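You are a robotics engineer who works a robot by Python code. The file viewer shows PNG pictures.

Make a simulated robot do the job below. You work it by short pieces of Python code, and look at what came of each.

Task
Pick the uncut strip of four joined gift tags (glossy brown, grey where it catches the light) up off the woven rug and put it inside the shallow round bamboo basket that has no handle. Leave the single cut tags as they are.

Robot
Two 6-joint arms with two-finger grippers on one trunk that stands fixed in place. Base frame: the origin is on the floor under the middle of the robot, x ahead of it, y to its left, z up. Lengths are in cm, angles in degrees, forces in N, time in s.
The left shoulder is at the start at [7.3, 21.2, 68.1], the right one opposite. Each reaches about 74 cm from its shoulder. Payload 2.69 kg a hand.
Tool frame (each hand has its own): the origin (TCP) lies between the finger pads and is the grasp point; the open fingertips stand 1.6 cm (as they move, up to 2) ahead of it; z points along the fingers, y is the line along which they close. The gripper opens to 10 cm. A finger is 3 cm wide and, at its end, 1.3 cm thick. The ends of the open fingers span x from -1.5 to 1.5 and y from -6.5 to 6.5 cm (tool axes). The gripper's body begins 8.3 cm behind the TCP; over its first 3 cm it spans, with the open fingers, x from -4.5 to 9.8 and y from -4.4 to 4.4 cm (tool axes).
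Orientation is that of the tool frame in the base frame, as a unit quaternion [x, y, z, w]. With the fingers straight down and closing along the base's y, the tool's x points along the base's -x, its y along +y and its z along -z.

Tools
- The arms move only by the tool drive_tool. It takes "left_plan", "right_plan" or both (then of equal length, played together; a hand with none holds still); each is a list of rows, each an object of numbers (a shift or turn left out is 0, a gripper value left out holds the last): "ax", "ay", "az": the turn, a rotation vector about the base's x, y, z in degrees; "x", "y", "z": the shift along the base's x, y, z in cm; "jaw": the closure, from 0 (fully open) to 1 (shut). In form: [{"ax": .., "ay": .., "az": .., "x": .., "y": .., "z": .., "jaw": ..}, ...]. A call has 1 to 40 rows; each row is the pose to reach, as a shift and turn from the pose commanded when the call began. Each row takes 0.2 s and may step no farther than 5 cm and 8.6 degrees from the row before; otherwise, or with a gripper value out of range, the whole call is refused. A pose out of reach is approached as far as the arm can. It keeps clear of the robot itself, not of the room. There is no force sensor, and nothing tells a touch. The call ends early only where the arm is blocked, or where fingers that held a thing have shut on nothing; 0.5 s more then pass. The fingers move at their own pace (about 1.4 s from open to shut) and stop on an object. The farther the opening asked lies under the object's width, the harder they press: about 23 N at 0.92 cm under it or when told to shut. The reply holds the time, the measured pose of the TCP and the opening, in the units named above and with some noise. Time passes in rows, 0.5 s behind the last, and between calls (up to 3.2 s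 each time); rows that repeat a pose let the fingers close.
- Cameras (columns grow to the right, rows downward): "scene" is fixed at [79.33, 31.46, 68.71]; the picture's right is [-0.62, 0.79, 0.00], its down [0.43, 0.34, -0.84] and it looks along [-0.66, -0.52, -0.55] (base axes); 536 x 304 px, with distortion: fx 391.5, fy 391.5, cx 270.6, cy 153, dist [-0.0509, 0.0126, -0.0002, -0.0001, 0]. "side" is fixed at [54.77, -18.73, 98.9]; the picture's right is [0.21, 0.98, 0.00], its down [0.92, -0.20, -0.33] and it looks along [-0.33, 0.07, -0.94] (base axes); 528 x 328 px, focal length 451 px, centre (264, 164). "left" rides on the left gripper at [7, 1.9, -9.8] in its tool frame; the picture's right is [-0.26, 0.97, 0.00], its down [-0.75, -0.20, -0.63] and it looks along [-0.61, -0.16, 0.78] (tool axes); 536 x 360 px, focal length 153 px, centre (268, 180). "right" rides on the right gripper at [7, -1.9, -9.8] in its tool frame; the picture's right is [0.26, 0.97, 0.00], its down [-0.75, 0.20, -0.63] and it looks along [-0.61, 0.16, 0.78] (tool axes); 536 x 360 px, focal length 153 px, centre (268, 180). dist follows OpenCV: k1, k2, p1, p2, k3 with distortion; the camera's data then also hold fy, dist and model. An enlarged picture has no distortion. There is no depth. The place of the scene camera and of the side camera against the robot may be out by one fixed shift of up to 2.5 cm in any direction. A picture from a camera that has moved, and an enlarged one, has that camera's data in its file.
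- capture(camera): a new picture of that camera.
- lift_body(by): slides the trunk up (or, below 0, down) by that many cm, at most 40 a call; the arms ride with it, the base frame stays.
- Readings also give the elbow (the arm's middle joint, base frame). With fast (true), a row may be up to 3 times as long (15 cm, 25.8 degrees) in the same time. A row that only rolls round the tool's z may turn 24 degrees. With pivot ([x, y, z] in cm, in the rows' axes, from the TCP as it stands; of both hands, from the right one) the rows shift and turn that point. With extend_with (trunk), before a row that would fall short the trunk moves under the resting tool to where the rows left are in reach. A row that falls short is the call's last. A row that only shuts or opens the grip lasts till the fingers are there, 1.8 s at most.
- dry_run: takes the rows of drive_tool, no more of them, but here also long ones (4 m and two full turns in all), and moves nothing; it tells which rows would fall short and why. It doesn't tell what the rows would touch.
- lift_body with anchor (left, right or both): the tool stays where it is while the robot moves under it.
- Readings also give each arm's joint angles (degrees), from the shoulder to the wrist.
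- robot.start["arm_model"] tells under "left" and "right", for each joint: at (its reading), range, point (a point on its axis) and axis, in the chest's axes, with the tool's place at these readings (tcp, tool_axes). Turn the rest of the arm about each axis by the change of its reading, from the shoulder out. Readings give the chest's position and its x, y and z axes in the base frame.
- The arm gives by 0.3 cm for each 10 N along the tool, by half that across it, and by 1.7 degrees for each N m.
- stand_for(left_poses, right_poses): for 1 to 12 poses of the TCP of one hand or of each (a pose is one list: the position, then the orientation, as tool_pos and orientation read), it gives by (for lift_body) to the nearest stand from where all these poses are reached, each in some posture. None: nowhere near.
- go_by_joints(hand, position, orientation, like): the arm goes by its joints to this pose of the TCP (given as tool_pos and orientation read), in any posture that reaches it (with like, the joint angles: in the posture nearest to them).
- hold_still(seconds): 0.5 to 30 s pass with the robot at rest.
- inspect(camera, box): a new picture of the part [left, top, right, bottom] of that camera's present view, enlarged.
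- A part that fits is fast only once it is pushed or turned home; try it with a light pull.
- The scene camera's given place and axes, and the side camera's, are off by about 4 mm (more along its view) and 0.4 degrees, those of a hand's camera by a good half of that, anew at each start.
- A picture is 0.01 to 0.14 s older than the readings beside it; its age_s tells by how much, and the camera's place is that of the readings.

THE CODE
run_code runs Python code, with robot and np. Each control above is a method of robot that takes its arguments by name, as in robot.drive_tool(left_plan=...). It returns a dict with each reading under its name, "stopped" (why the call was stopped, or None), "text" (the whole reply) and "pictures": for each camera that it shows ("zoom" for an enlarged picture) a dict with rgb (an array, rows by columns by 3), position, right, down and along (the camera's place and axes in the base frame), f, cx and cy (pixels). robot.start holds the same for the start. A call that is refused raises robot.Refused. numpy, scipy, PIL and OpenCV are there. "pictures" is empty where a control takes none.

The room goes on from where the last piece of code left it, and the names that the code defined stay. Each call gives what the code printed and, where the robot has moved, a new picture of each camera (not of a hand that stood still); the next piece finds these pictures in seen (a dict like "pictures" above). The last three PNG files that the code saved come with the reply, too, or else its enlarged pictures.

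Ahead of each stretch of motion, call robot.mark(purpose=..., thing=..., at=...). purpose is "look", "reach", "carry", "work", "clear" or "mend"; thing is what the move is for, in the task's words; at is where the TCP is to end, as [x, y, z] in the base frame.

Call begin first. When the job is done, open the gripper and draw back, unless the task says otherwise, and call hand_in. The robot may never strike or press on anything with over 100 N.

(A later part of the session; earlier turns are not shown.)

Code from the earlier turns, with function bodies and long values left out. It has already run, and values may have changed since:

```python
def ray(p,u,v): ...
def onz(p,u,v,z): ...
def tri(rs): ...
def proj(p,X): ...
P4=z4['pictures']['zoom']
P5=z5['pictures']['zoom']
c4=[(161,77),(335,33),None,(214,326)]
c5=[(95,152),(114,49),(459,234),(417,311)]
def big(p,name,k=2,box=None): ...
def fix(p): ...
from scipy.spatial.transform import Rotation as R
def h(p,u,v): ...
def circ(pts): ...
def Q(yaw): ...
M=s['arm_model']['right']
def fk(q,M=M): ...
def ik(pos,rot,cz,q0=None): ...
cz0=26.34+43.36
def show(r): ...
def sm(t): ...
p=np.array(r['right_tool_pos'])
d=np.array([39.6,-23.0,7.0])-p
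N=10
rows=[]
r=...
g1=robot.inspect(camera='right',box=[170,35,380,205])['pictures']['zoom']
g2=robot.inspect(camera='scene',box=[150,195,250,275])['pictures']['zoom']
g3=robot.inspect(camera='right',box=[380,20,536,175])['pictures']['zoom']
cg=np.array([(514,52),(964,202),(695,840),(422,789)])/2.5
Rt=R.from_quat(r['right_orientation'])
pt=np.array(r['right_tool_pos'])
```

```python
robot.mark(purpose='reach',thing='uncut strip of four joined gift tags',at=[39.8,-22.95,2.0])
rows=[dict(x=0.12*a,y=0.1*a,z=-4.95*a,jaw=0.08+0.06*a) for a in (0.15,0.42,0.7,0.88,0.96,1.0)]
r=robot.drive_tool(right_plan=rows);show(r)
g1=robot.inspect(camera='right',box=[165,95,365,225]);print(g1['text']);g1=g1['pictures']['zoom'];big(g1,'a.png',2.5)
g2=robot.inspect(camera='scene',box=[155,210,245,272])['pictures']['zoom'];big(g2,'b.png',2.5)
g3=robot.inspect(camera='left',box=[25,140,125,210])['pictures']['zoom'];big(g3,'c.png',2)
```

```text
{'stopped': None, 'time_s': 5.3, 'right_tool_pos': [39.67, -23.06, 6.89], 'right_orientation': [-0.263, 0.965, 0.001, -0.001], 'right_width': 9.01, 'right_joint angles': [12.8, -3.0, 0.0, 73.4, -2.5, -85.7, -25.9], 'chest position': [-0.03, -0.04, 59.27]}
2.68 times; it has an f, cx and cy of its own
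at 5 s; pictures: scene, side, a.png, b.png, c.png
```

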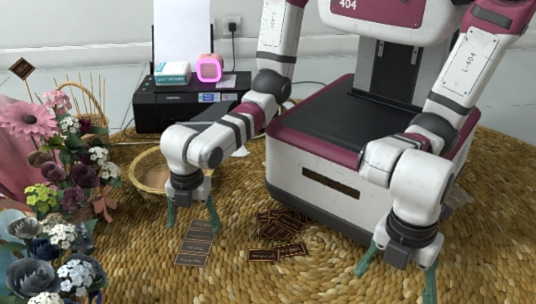

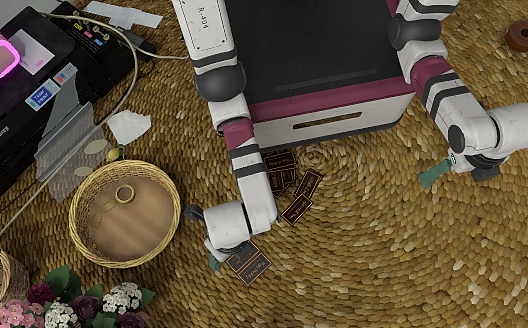

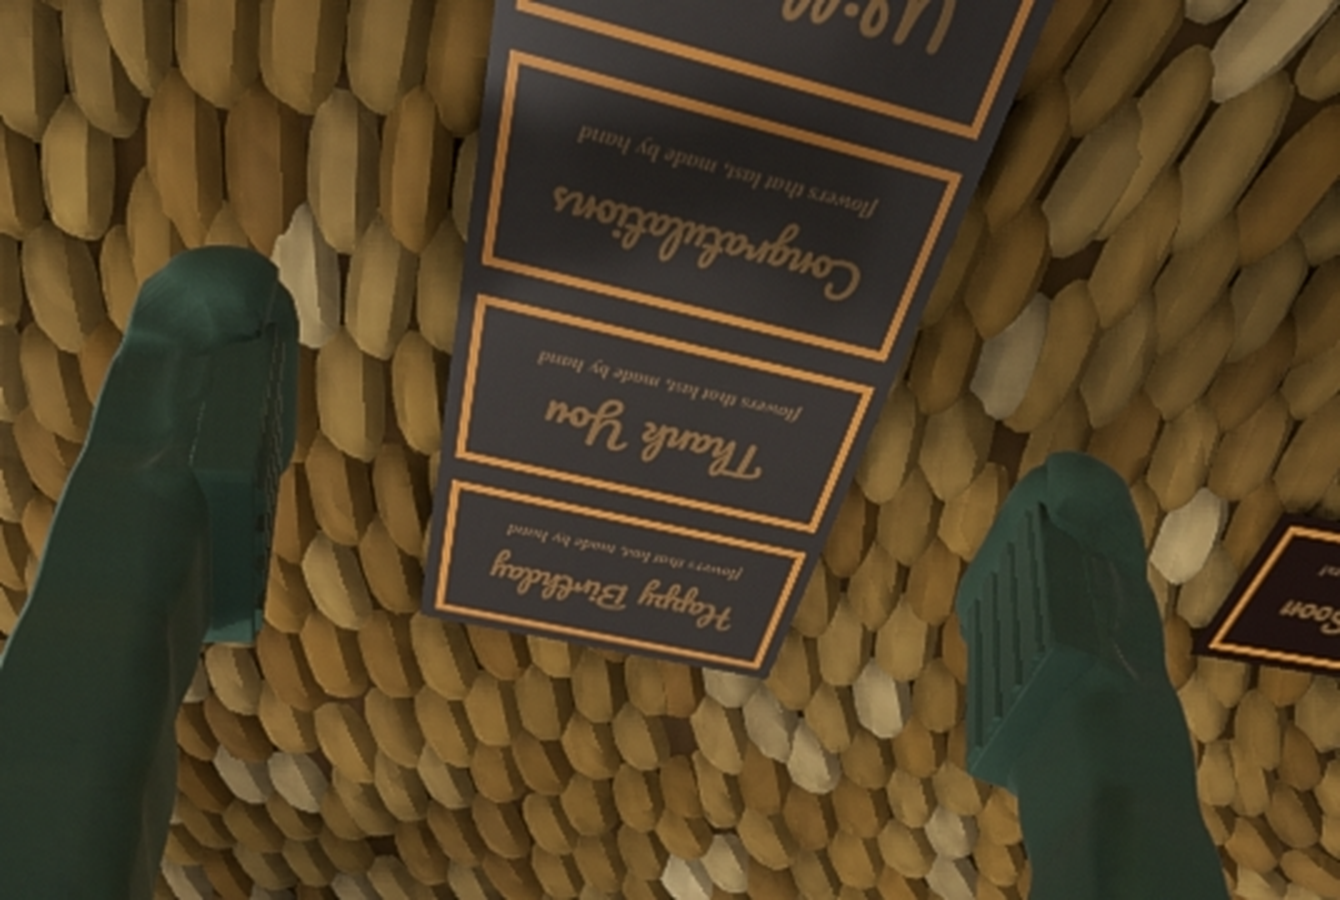

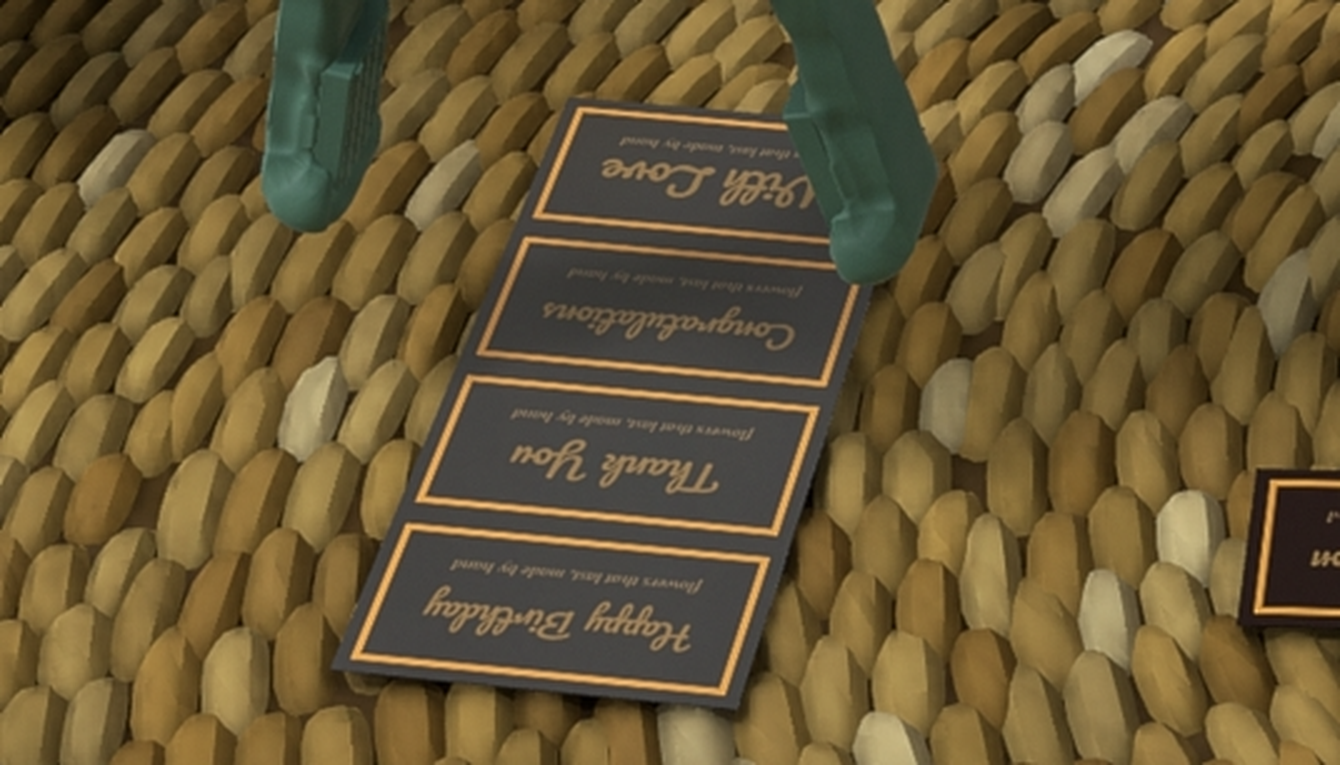

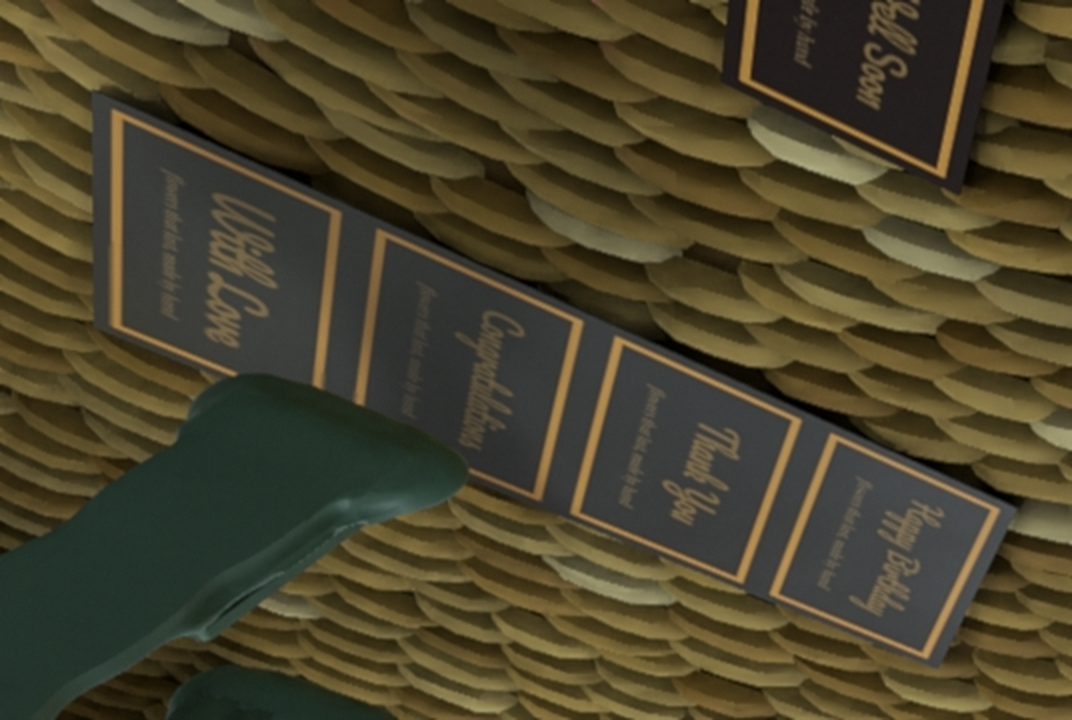

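```python
print(r['text']);print(rows)
```

```text
time_s: 5.3
left_tool_pos: [36.42, 21.17, 16.85]
left_orientation: [0.0, 1.0, -0.001, -0.001]
left_width: 9.98
left_joint angles: [8.0, -10.3, 0.0, 103.4, -10.8, -110.8, -0.1]
left_elbow: [13.68, 15.86, 30.87]
right_tool_pos: [39.67, -23.06, 6.89]
right_orientation: [-0.263, 0.965, 0.001, -0.001]
right_width: 9.01
right_joint angles: [12.8, -3.0, 0.0, 73.4, -2.5, -85.7, -25.9]
right_elbow: [16.14, -19.27, 31.15]
right hand out of reach, approached as far as the arm can: row 1 (row 1: the arm would meet the robot's body; short by 0.7 cm and 0.0 degrees)
right joints allow a turn about the tool's z of: [0.0, -140.0]
trunk travel left (down, up): [-14.3, 79.7]
chest position: [-0.03, -0.04, 59.27]
chest axes: [[1.0, 0.0, -0.0001], [0.0, 1.0, 0.0], [0.0001, 0.0, 1.0]]
[{'x': 0.018, 'y': 0.015, 'z': -0.7425, 'jaw': 0.089}, {'x': 0.05039999999999999, 'y': 0.042, 'z': -2.079, 'jaw': 0.1052}, {'x': 0.08399999999999999, 'y': 0.06999999999999999, 'z': -3.465, 'jaw': 0.122}, {'x': 0.1056, 'y': 0.08800000000000001, 'z': -4.356, 'jaw': 0.1328}, {'x': 0.1152, 'y': 0.096, 'z': -4.752, 'jaw': 0.1376}, {'x': 0.12, 'y': 0.1, 'z': -4.95, 'jaw': 0.14}]
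at 5 s; pictures: none, as the robot has not moved
```

```python
def show(r):
    print('\n'.join(l for l in r['text'].split('\n') if not l.startswith(('left_','chest axes','trunk travel'))), 'stopped:',r['stopped'])
for dz in (-0.5,-2,-4.9,-5.3):
    print(dz,robot.dry_run(right_plan=[dict(x=.12,y=.1,z=dz)])['text'])
print(robot.stand_for(right_poses=[[39.8,-22.95,1.9]+Q(30.4)])['text'])
print(robot.stand_for(right_poses=[[39.8,-22.95,1.9]+Q(30.4),[39.8,-22.95,7]+Q(30.4)])['text'])
def pts(q):
    Rm=np.eye(3);t=np.zeros(3);out=[]
    for i in range(7):
        ax=np.array(M['axis'][i]);p=np.array(M['point'][i]);out.append(Rm@p+t)
        if np.linalg.norm(ax)<.5: continue
        r=R.from_rotvec(ax/np.linalg.norm(ax)*np.radians(q[i]-M['at'][i])).as_matrix()
        t=t+Rm@(p-r@p);Rm=Rm@r
    return np.array(out)
for by,z in ((-9.6,6.9),(-9.6,1.9),(-7,1.9),(-6,1.9),(-5,1.9),(-4,1.9),(-20,1.9)):
    q,e=ik(np.array([39.8,-22.95,z]),R.from_quat(Q(30.4)),cz0+by);print(by,z,q.round(0),round(e,2),(pts(q)[[3,4,5]]+[0,0,cz0+by]).round(1).tolist())
```

```text
-0.5 right hand would fall short: row 1 (row 1: the arm would meet the robot's body; short by 0.5 cm and 0.0 degrees; the last pose is in reach with the trunk moved by -5.0 cm; with extend_with the robot looks for a place from which the rows are in reach)
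-2 right hand would fall short: row 1 (row 1: the arm would meet the robot's body; short by 2.0 cm and 0.0 degrees; the last pose is in reach with the trunk moved by -10.0 cm; with extend_with the robot looks for a place from which the rows are in reach)
-4.9 right hand would fall short: row 1 (row 1: the arm would meet the robot's body; short by 4.9 cm and 0.0 degrees; the last pose is in reach with the trunk moved by -10.0 cm; with extend_with the robot looks for a place from which the rows are in reach)
-5.3 right hand would fall short: row 1 (row 1: the arm would meet the robot's body; short by 5.3 cm and 0.0 degrees; the last pose is in reach with the trunk moved by -10.0 cm; with extend_with the robot looks for a place from which the rows are in reach)
by: -10.0
by: -10.0
-9.6 6.9 [ 13.  -3.   0.  73.  -3. -86. -26.] 0.0 [[16.2, -19.3, 31.9], [23.4, -18.6, 28.6], [39.8, -23.0, 27.4]]
-9.6 1.9 [ 16.  -2.   0.  56.  -1. -72. -25.] 0.0 [[17.9, -19.6, 32.5], [24.1, -18.8, 27.5], [39.8, -23.0, 22.4]]
-7 1.9 [ 20.  -2.   0.  43.  -1. -62. -24.] 0.0 [[19.8, -19.6, 35.8], [25.1, -19.0, 29.9], [39.8, -23.0, 22.4]]
-6 1.9 [ 23.  -1.   0.  36.   0. -58. -23.] 0.0 [[20.9, -19.6, 37.4], [25.7, -19.0, 31.0], [39.8, -23.0, 22.4]]
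-5 1.9 [ 27.  -1.   0.  26.   1. -51. -23.] 0.0 [[22.6, -19.4, 39.3], [26.7, -18.9, 32.5], [39.8, -22.9, 22.4]]
-4 1.9 [ 32.  -1.   0.  12.   3. -42. -23.] 0.38 [[24.9, -19.0, 41.9], [28.0, -18.7, 34.5], [39.5, -22.9, 22.7]]
-20 1.9 [ 12.  -4.   0.  87.  -3. -99. -27.] 0.0 [[15.8, -19.0, 21.4], [23.7, -18.3, 19.9], [39.8, -23.0, 22.4]]
at 5 s; pictures: scene, side
```

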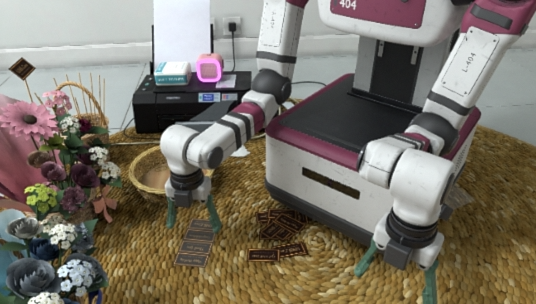

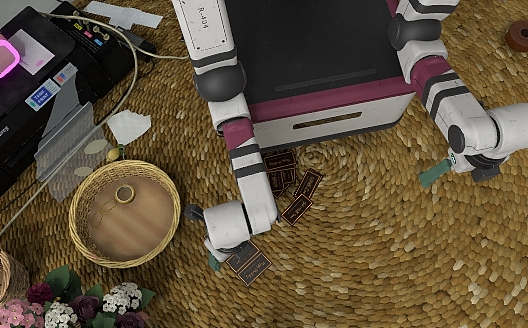

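```python
robot.mark(purpose='reach',thing='uncut strip of four joined gift tags',at=[39.8,-22.95,2.0])
r=robot.lift_body(by=2.7,anchor='right');show(r)
d=np.array([39.8,-22.95,2.0])-np.array(r['right_tool_pos'])
rows=[dict(x=d[0]*a,y=d[1]*a,z=d[2]*a,jaw=0.14) for a in (0.15,0.42,0.7,0.88,0.96,1.0)]
t=robot.dry_run(right_plan=rows)['text'];print(t)
def look():
    global g1,g2,g3
    g1=robot.inspect(camera='right',box=[165,75,365,225])['pictures']['zoom'];big(g1,'a.png',2.5)
    g2=robot.inspect(camera='scene',box=[155,210,245,272])['pictures']['zoom'];big(g2,'b.png',2.5)
    g3=robot.inspect(camera='left',box=[30,135,130,205])['pictures']['zoom'];big(g3,'c.png',2)
if 'short' not in t:
    r=robot.drive_tool(right_plan=rows);show(r);look()
```

```text
time_s: 6.5
right_tool_pos: [39.66, -23.05, 6.93]
right_orientation: [-0.263, 0.965, 0.001, -0.001]
right_width: 9.01
right_joint angles: [14.3, -2.6, 0.0, 64.6, -2.0, -78.4, -25.3]
right_elbow: [16.86, -19.69, 34.27]
chest position: [-0.02, -0.09, 62.11] stopped: None
every row is in reach
time_s: 8.0
right_tool_pos: [39.63, -22.94, 2.58]
right_orientation: [-0.263, 0.965, 0.0, -0.002]
right_width: 8.56
right_joint angles: [19.7, -1.8, 0.0, 44.8, -0.8, -64.1, -23.9]
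right_elbow: [19.39, -19.52, 35.07]
right joints allow a turn about the tool's z of: [190.0, -140.0]
chest position: [-0.11, 0.07, 62.07] stopped: None
at 8 s; pictures: scene, right, left, side, a.png, b.png, c.png
```

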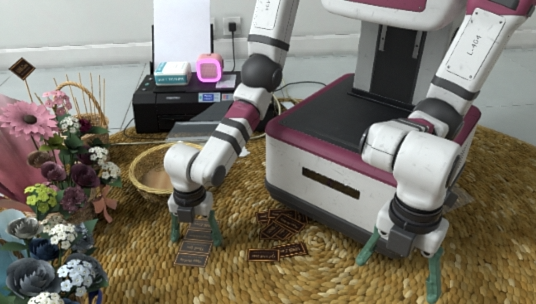

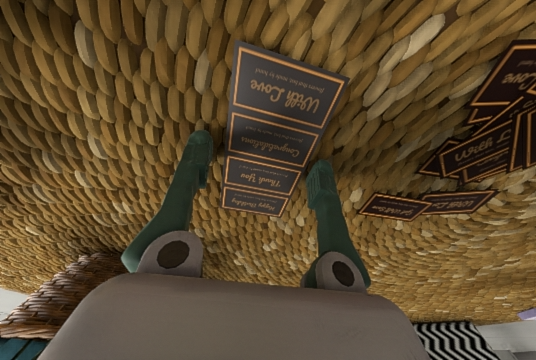

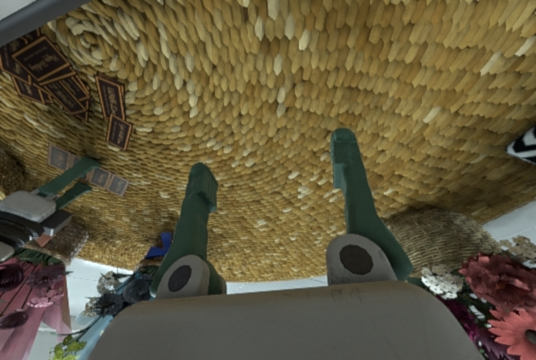

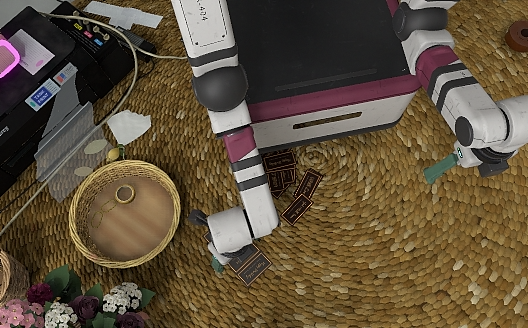

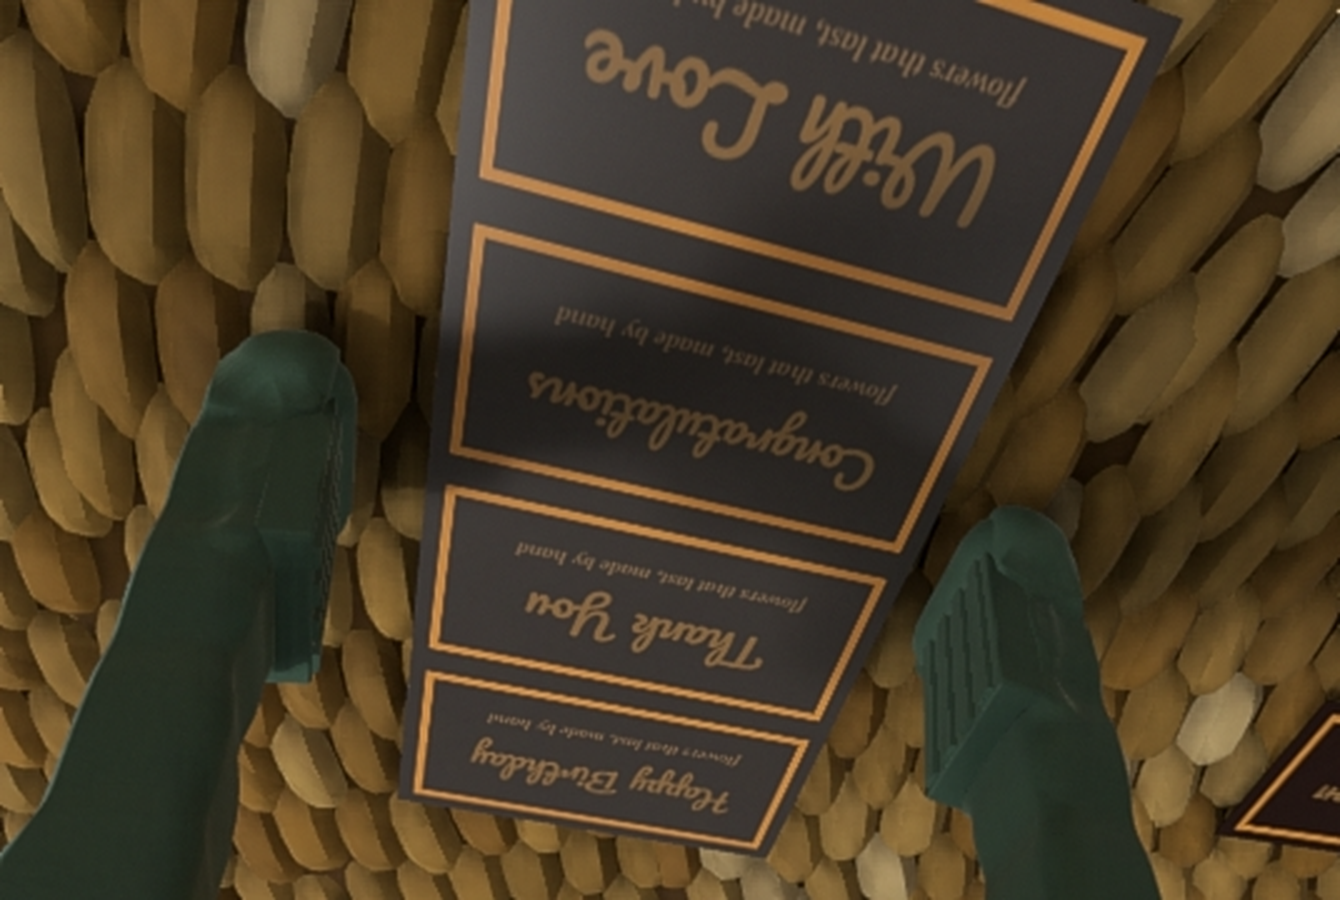

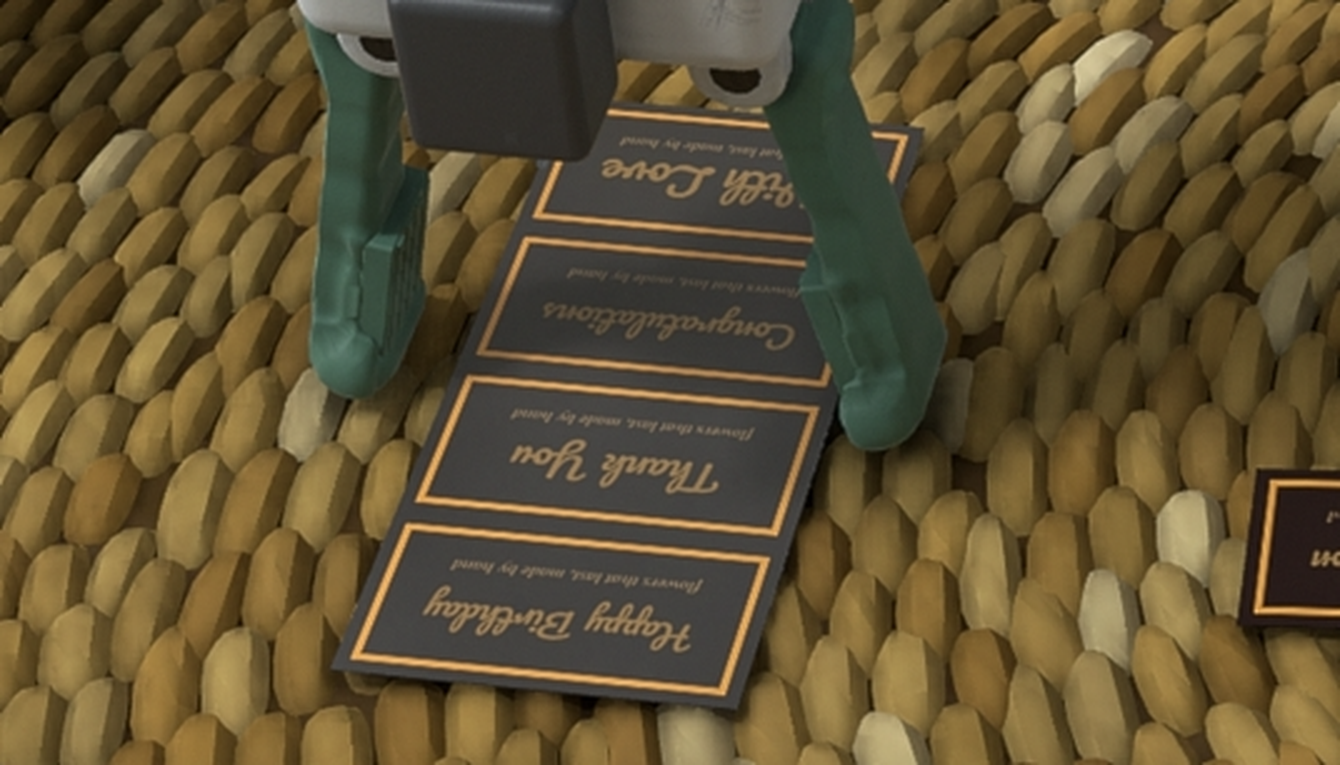

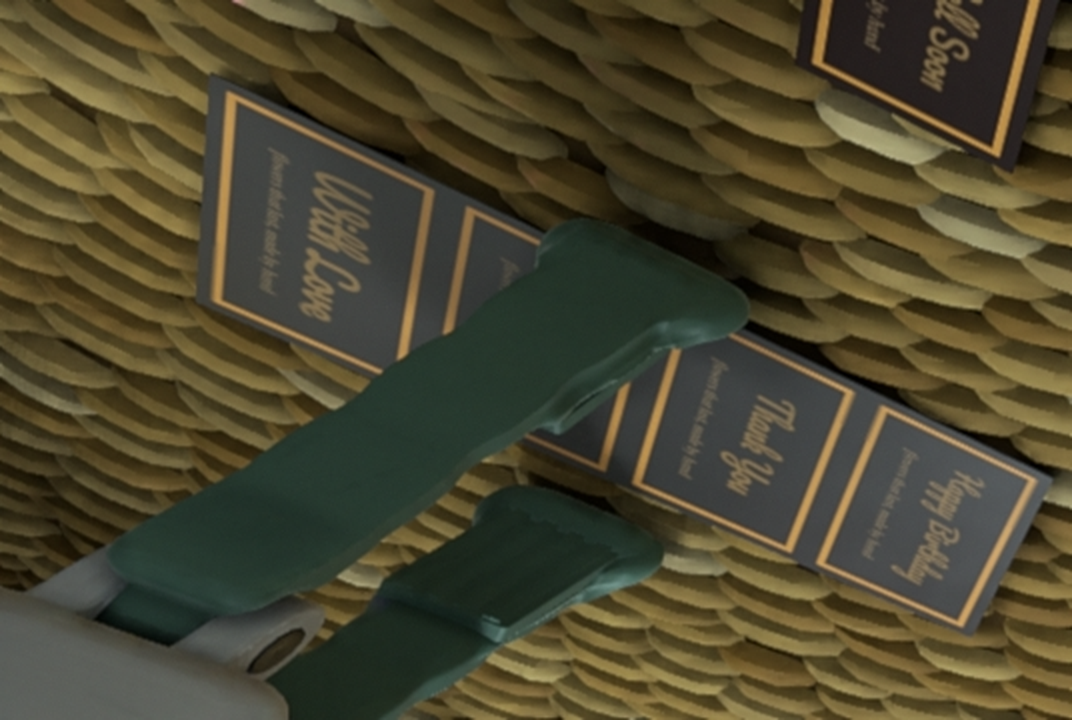

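```python
robot.mark(purpose='reach',thing='uncut strip of four joined gift tags',at=[39.75,-22.95,2.6])
rows=[dict(z=0.3*a,jaw=j) for a,j in ((0.5,0.2),(1,0.26),(1,0.32),(1,0.38))]
r=robot.drive_tool(right_plan=rows);show(r);look()
```

```text
time_s: 9.7
right_tool_pos: [39.92, -22.92, 2.76]
right_orientation: [-0.264, 0.965, 0.0, 0.0]
right_width: 6.54
right_joint angles: [19.4, -1.7, 0.0, 46.0, -0.7, -64.6, -24.1]
right_elbow: [19.3, -19.71, 34.94]
right joints allow a turn about the tool's z of: [190.0, -140.0]
chest position: [-0.05, 0.03, 62.1] stopped: None
at 10 s; pictures: scene, right, side, a.png, b.png, c.png
```

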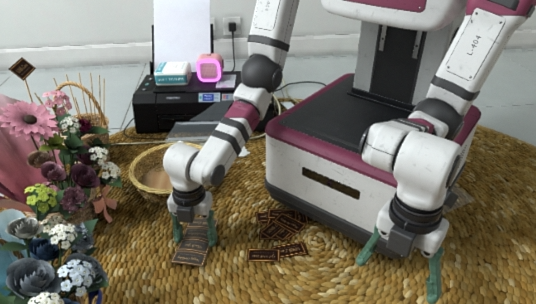

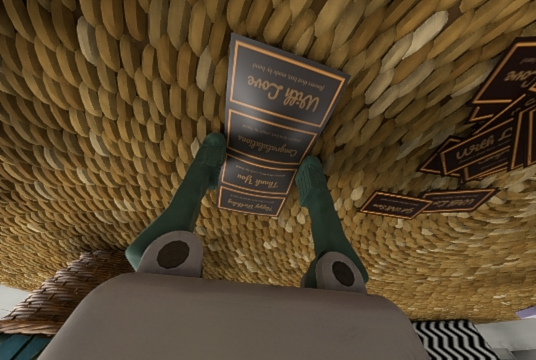

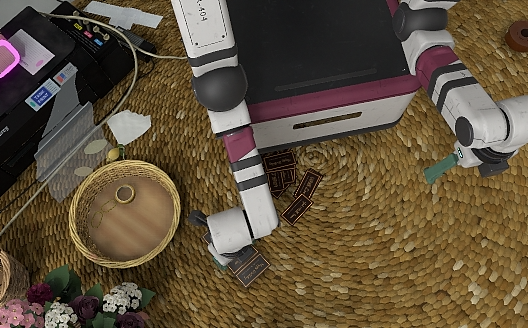

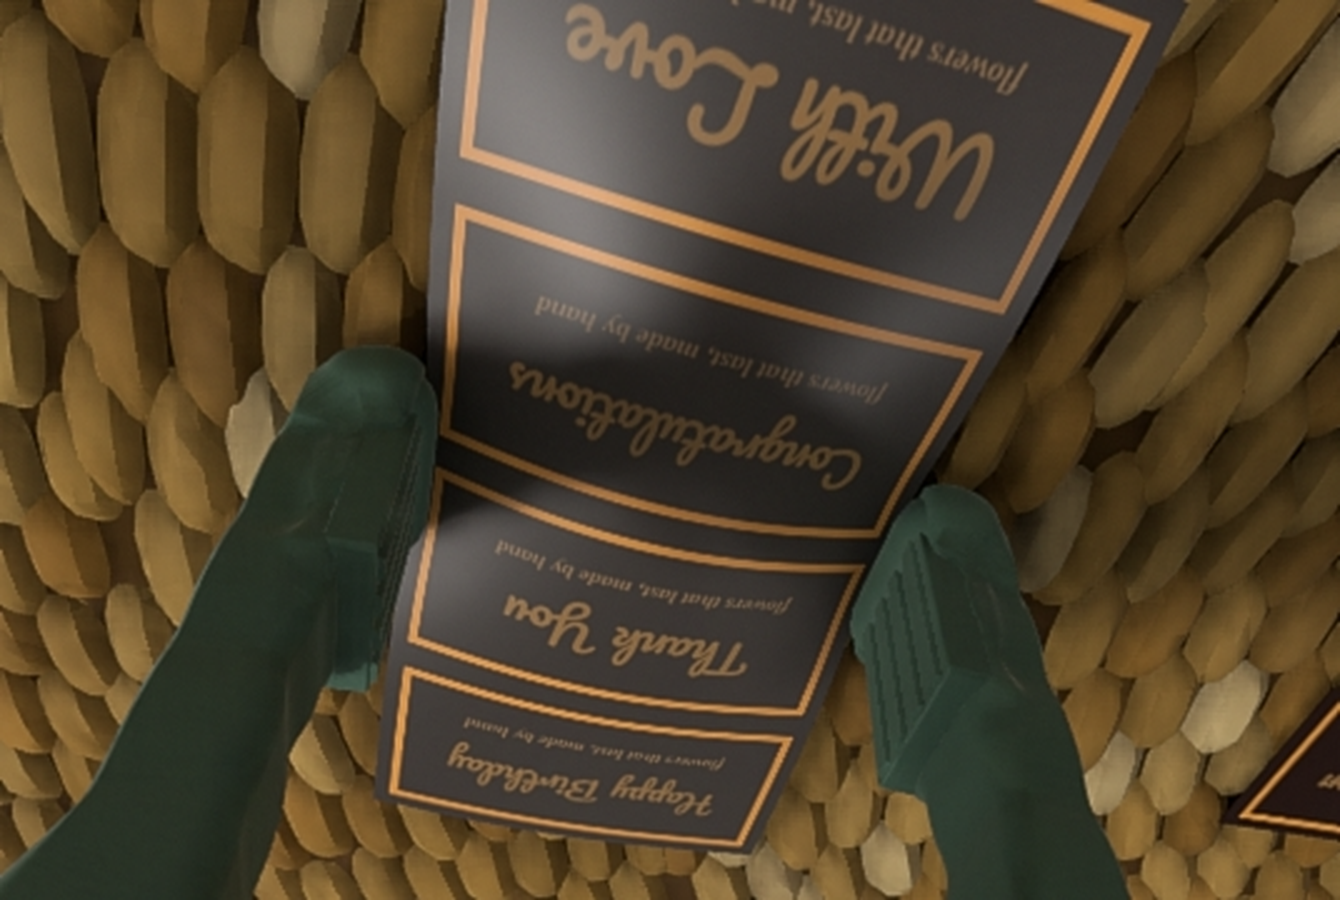

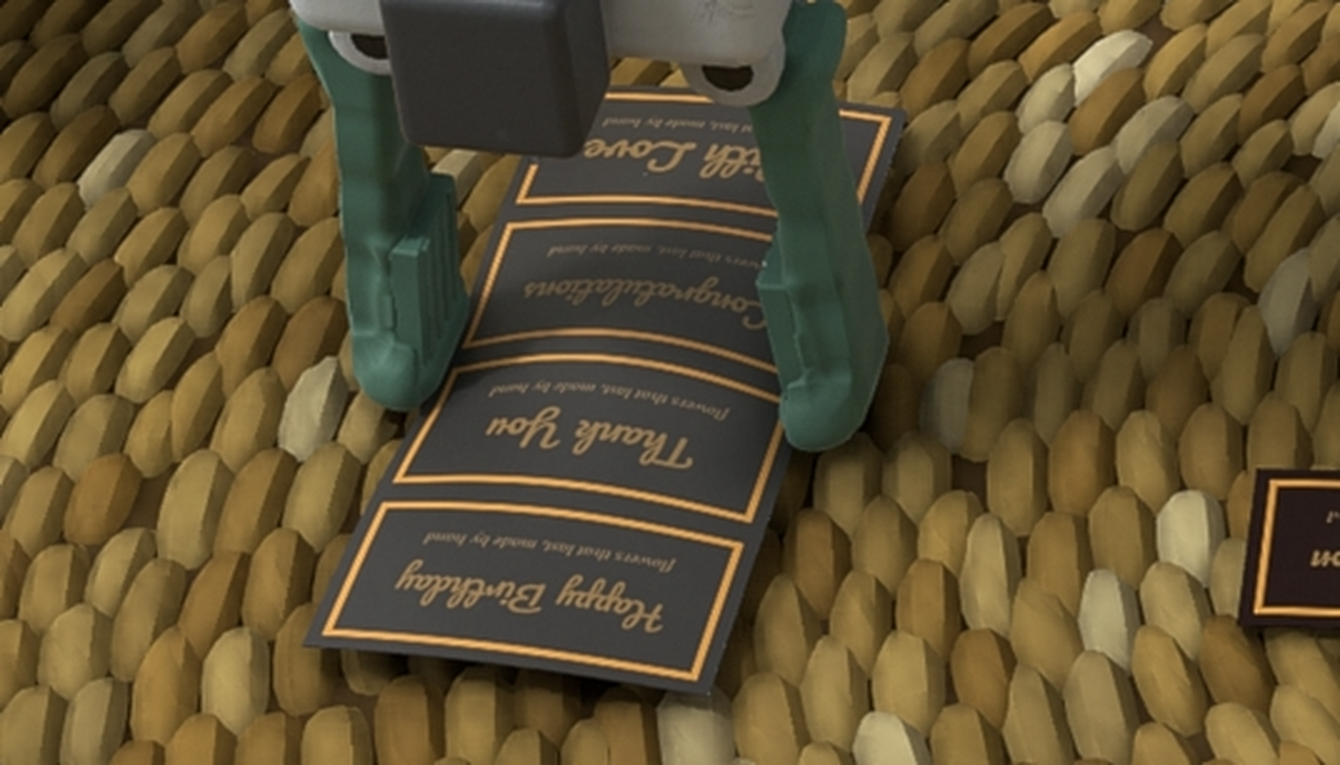

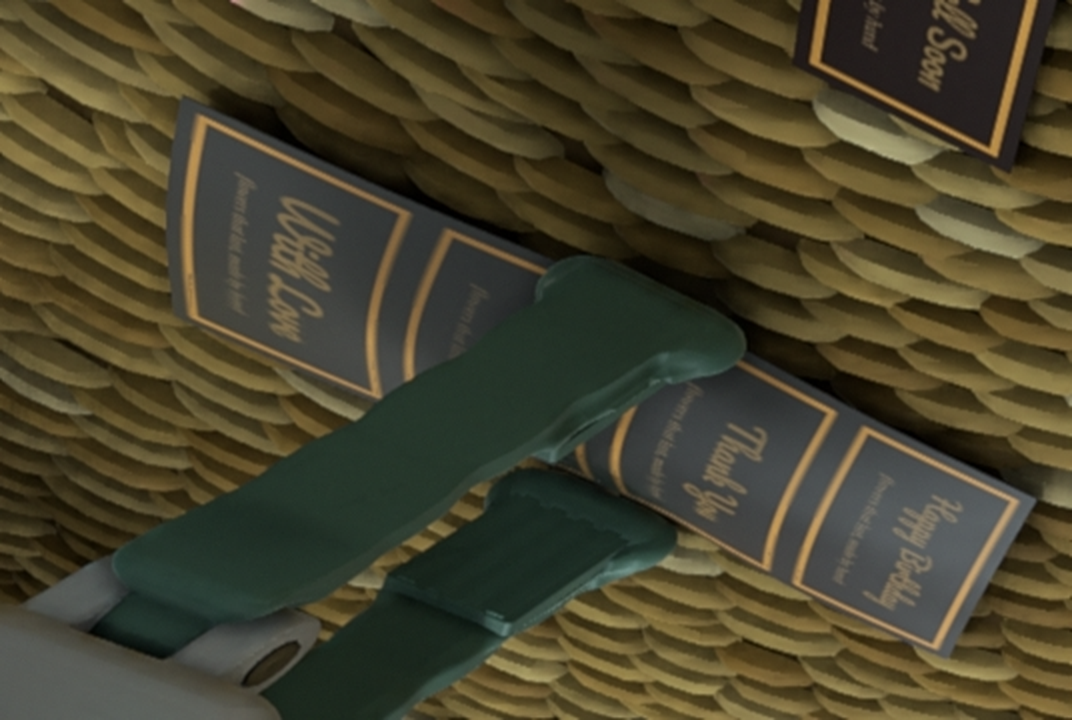

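```python
robot.mark(purpose='carry',thing='uncut strip of four joined gift tags',at=[39.8,-22.95,5.5])
rows=[dict(z=z) for z in (0.2,0.5,0.9,1.5,2.3,3.2)]
r=robot.drive_tool(right_plan=rows);show(r);look()
```

```text
time_s: 12.0
right_tool_pos: [39.86, -22.95, 5.53]
right_orientation: [-0.264, 0.965, 0.0, 0.0]
right_width: 6.16
right_joint angles: [15.9, -2.3, 0.0, 58.7, -1.7, -73.8, -24.9]
right_elbow: [17.41, -19.6, 34.5]
right joints allow a turn about the tool's z of: [190.0, -140.0]
chest position: [0.04, -0.06, 62.1] stopped: None
at 12 s; pictures: scene, right, side, a.png, b.png, c.png
```

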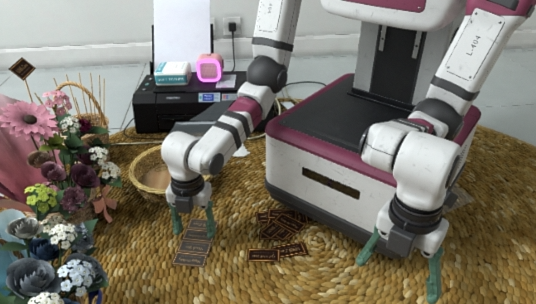

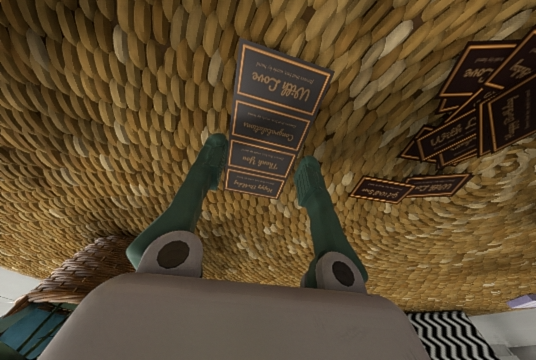

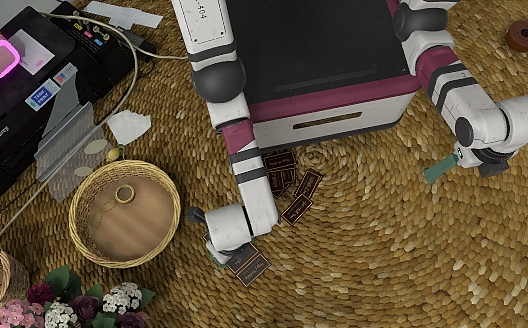

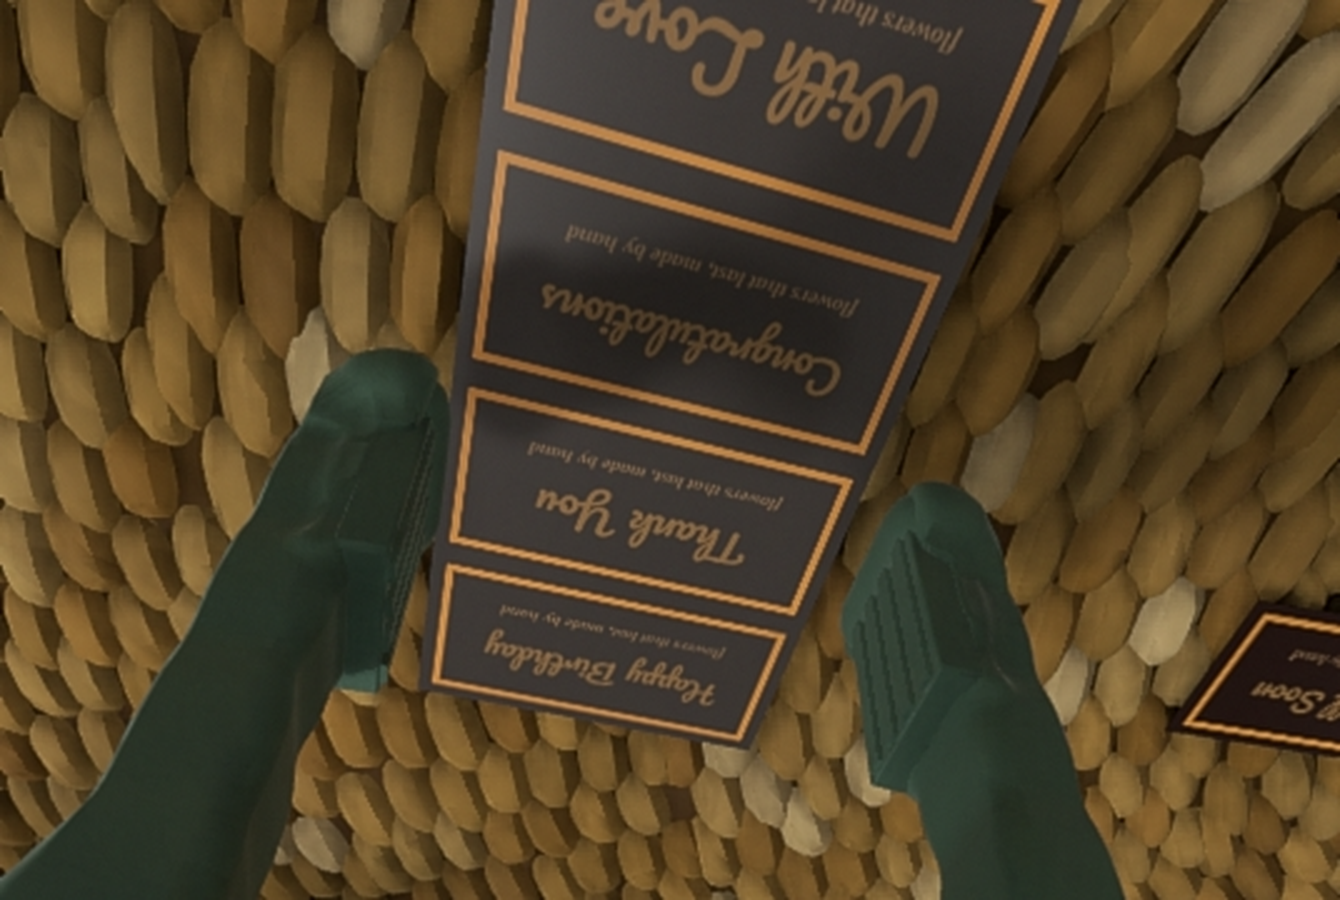

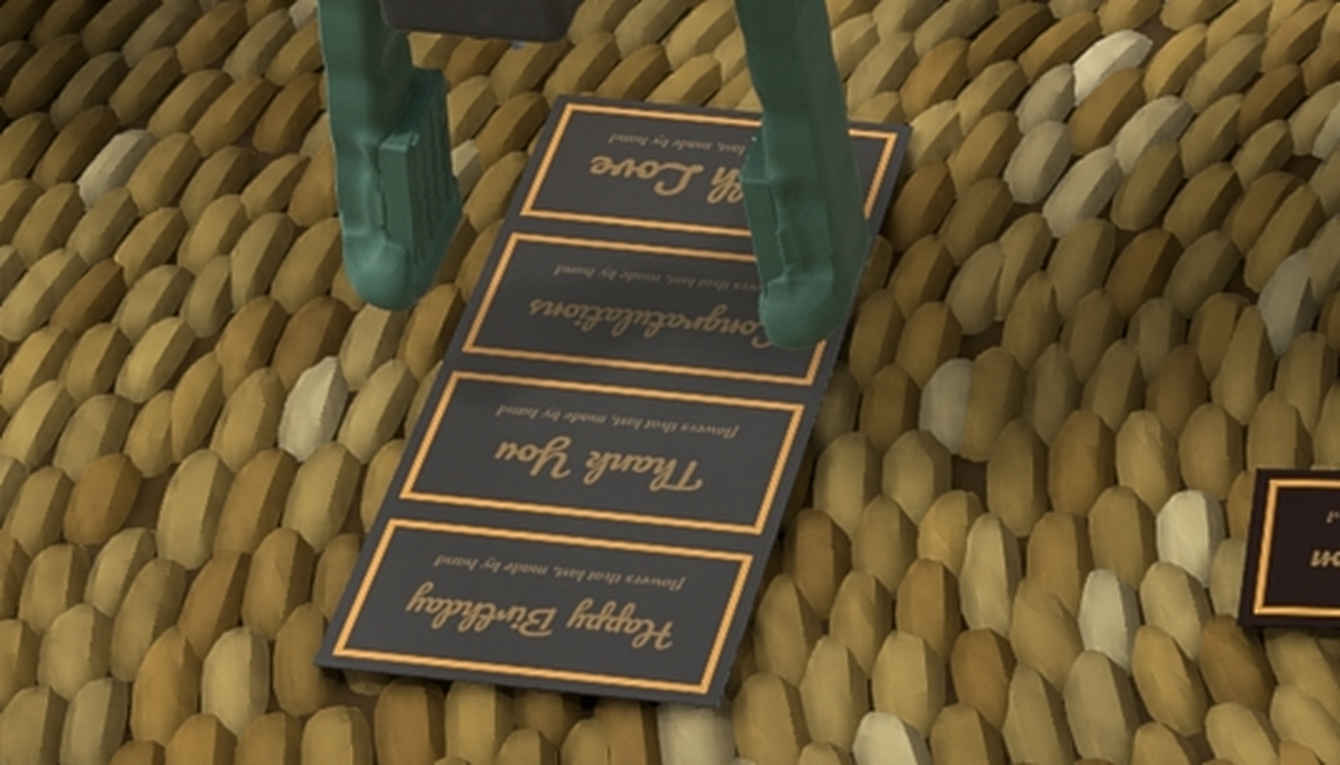

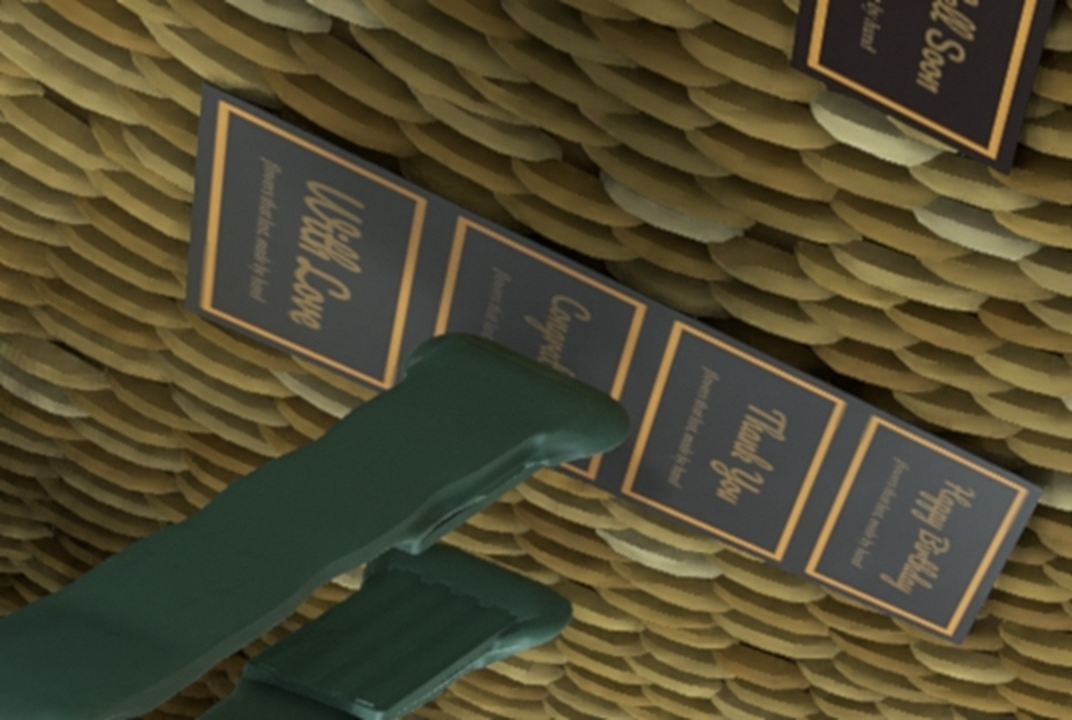

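```python
robot.mark(purpose='mend',thing='uncut strip of four joined gift tags',at=[39.85,-22.95,2.8])
rows=[dict(z=z,jaw=0.16) for z in (-0.25,-0.7,-1.3,-1.9,-2.5,-3.0,-3.3)]
rows+=[dict(z=z,jaw=j) for z,j in ((-3.33,0.19),(-3.28,0.26),(-3.23,0.33),(-3.19,0.40),(-3.16,0.46),(-3.13,0.52),(-3.1,0.58))]
r=robot.drive_tool(right_plan=rows);show(r);look()
```

```text
time_s: 16.2
right_tool_pos: [40.08, -22.87, 2.85]
right_orientation: [-0.265, 0.964, 0.001, 0.001]
right_width: 4.45
right_joint angles: [19.8, -1.6, 0.0, 45.5, -0.5, -64.4, -24.1]
right_elbow: [19.72, -19.63, 35.3]
right joints allow a turn about the tool's z of: [190.0, -140.0]
chest position: [-0.03, -0.04, 62.12] stopped: None
at 16 s; pictures: scene, right, side, a.png, b.png, c.png
```

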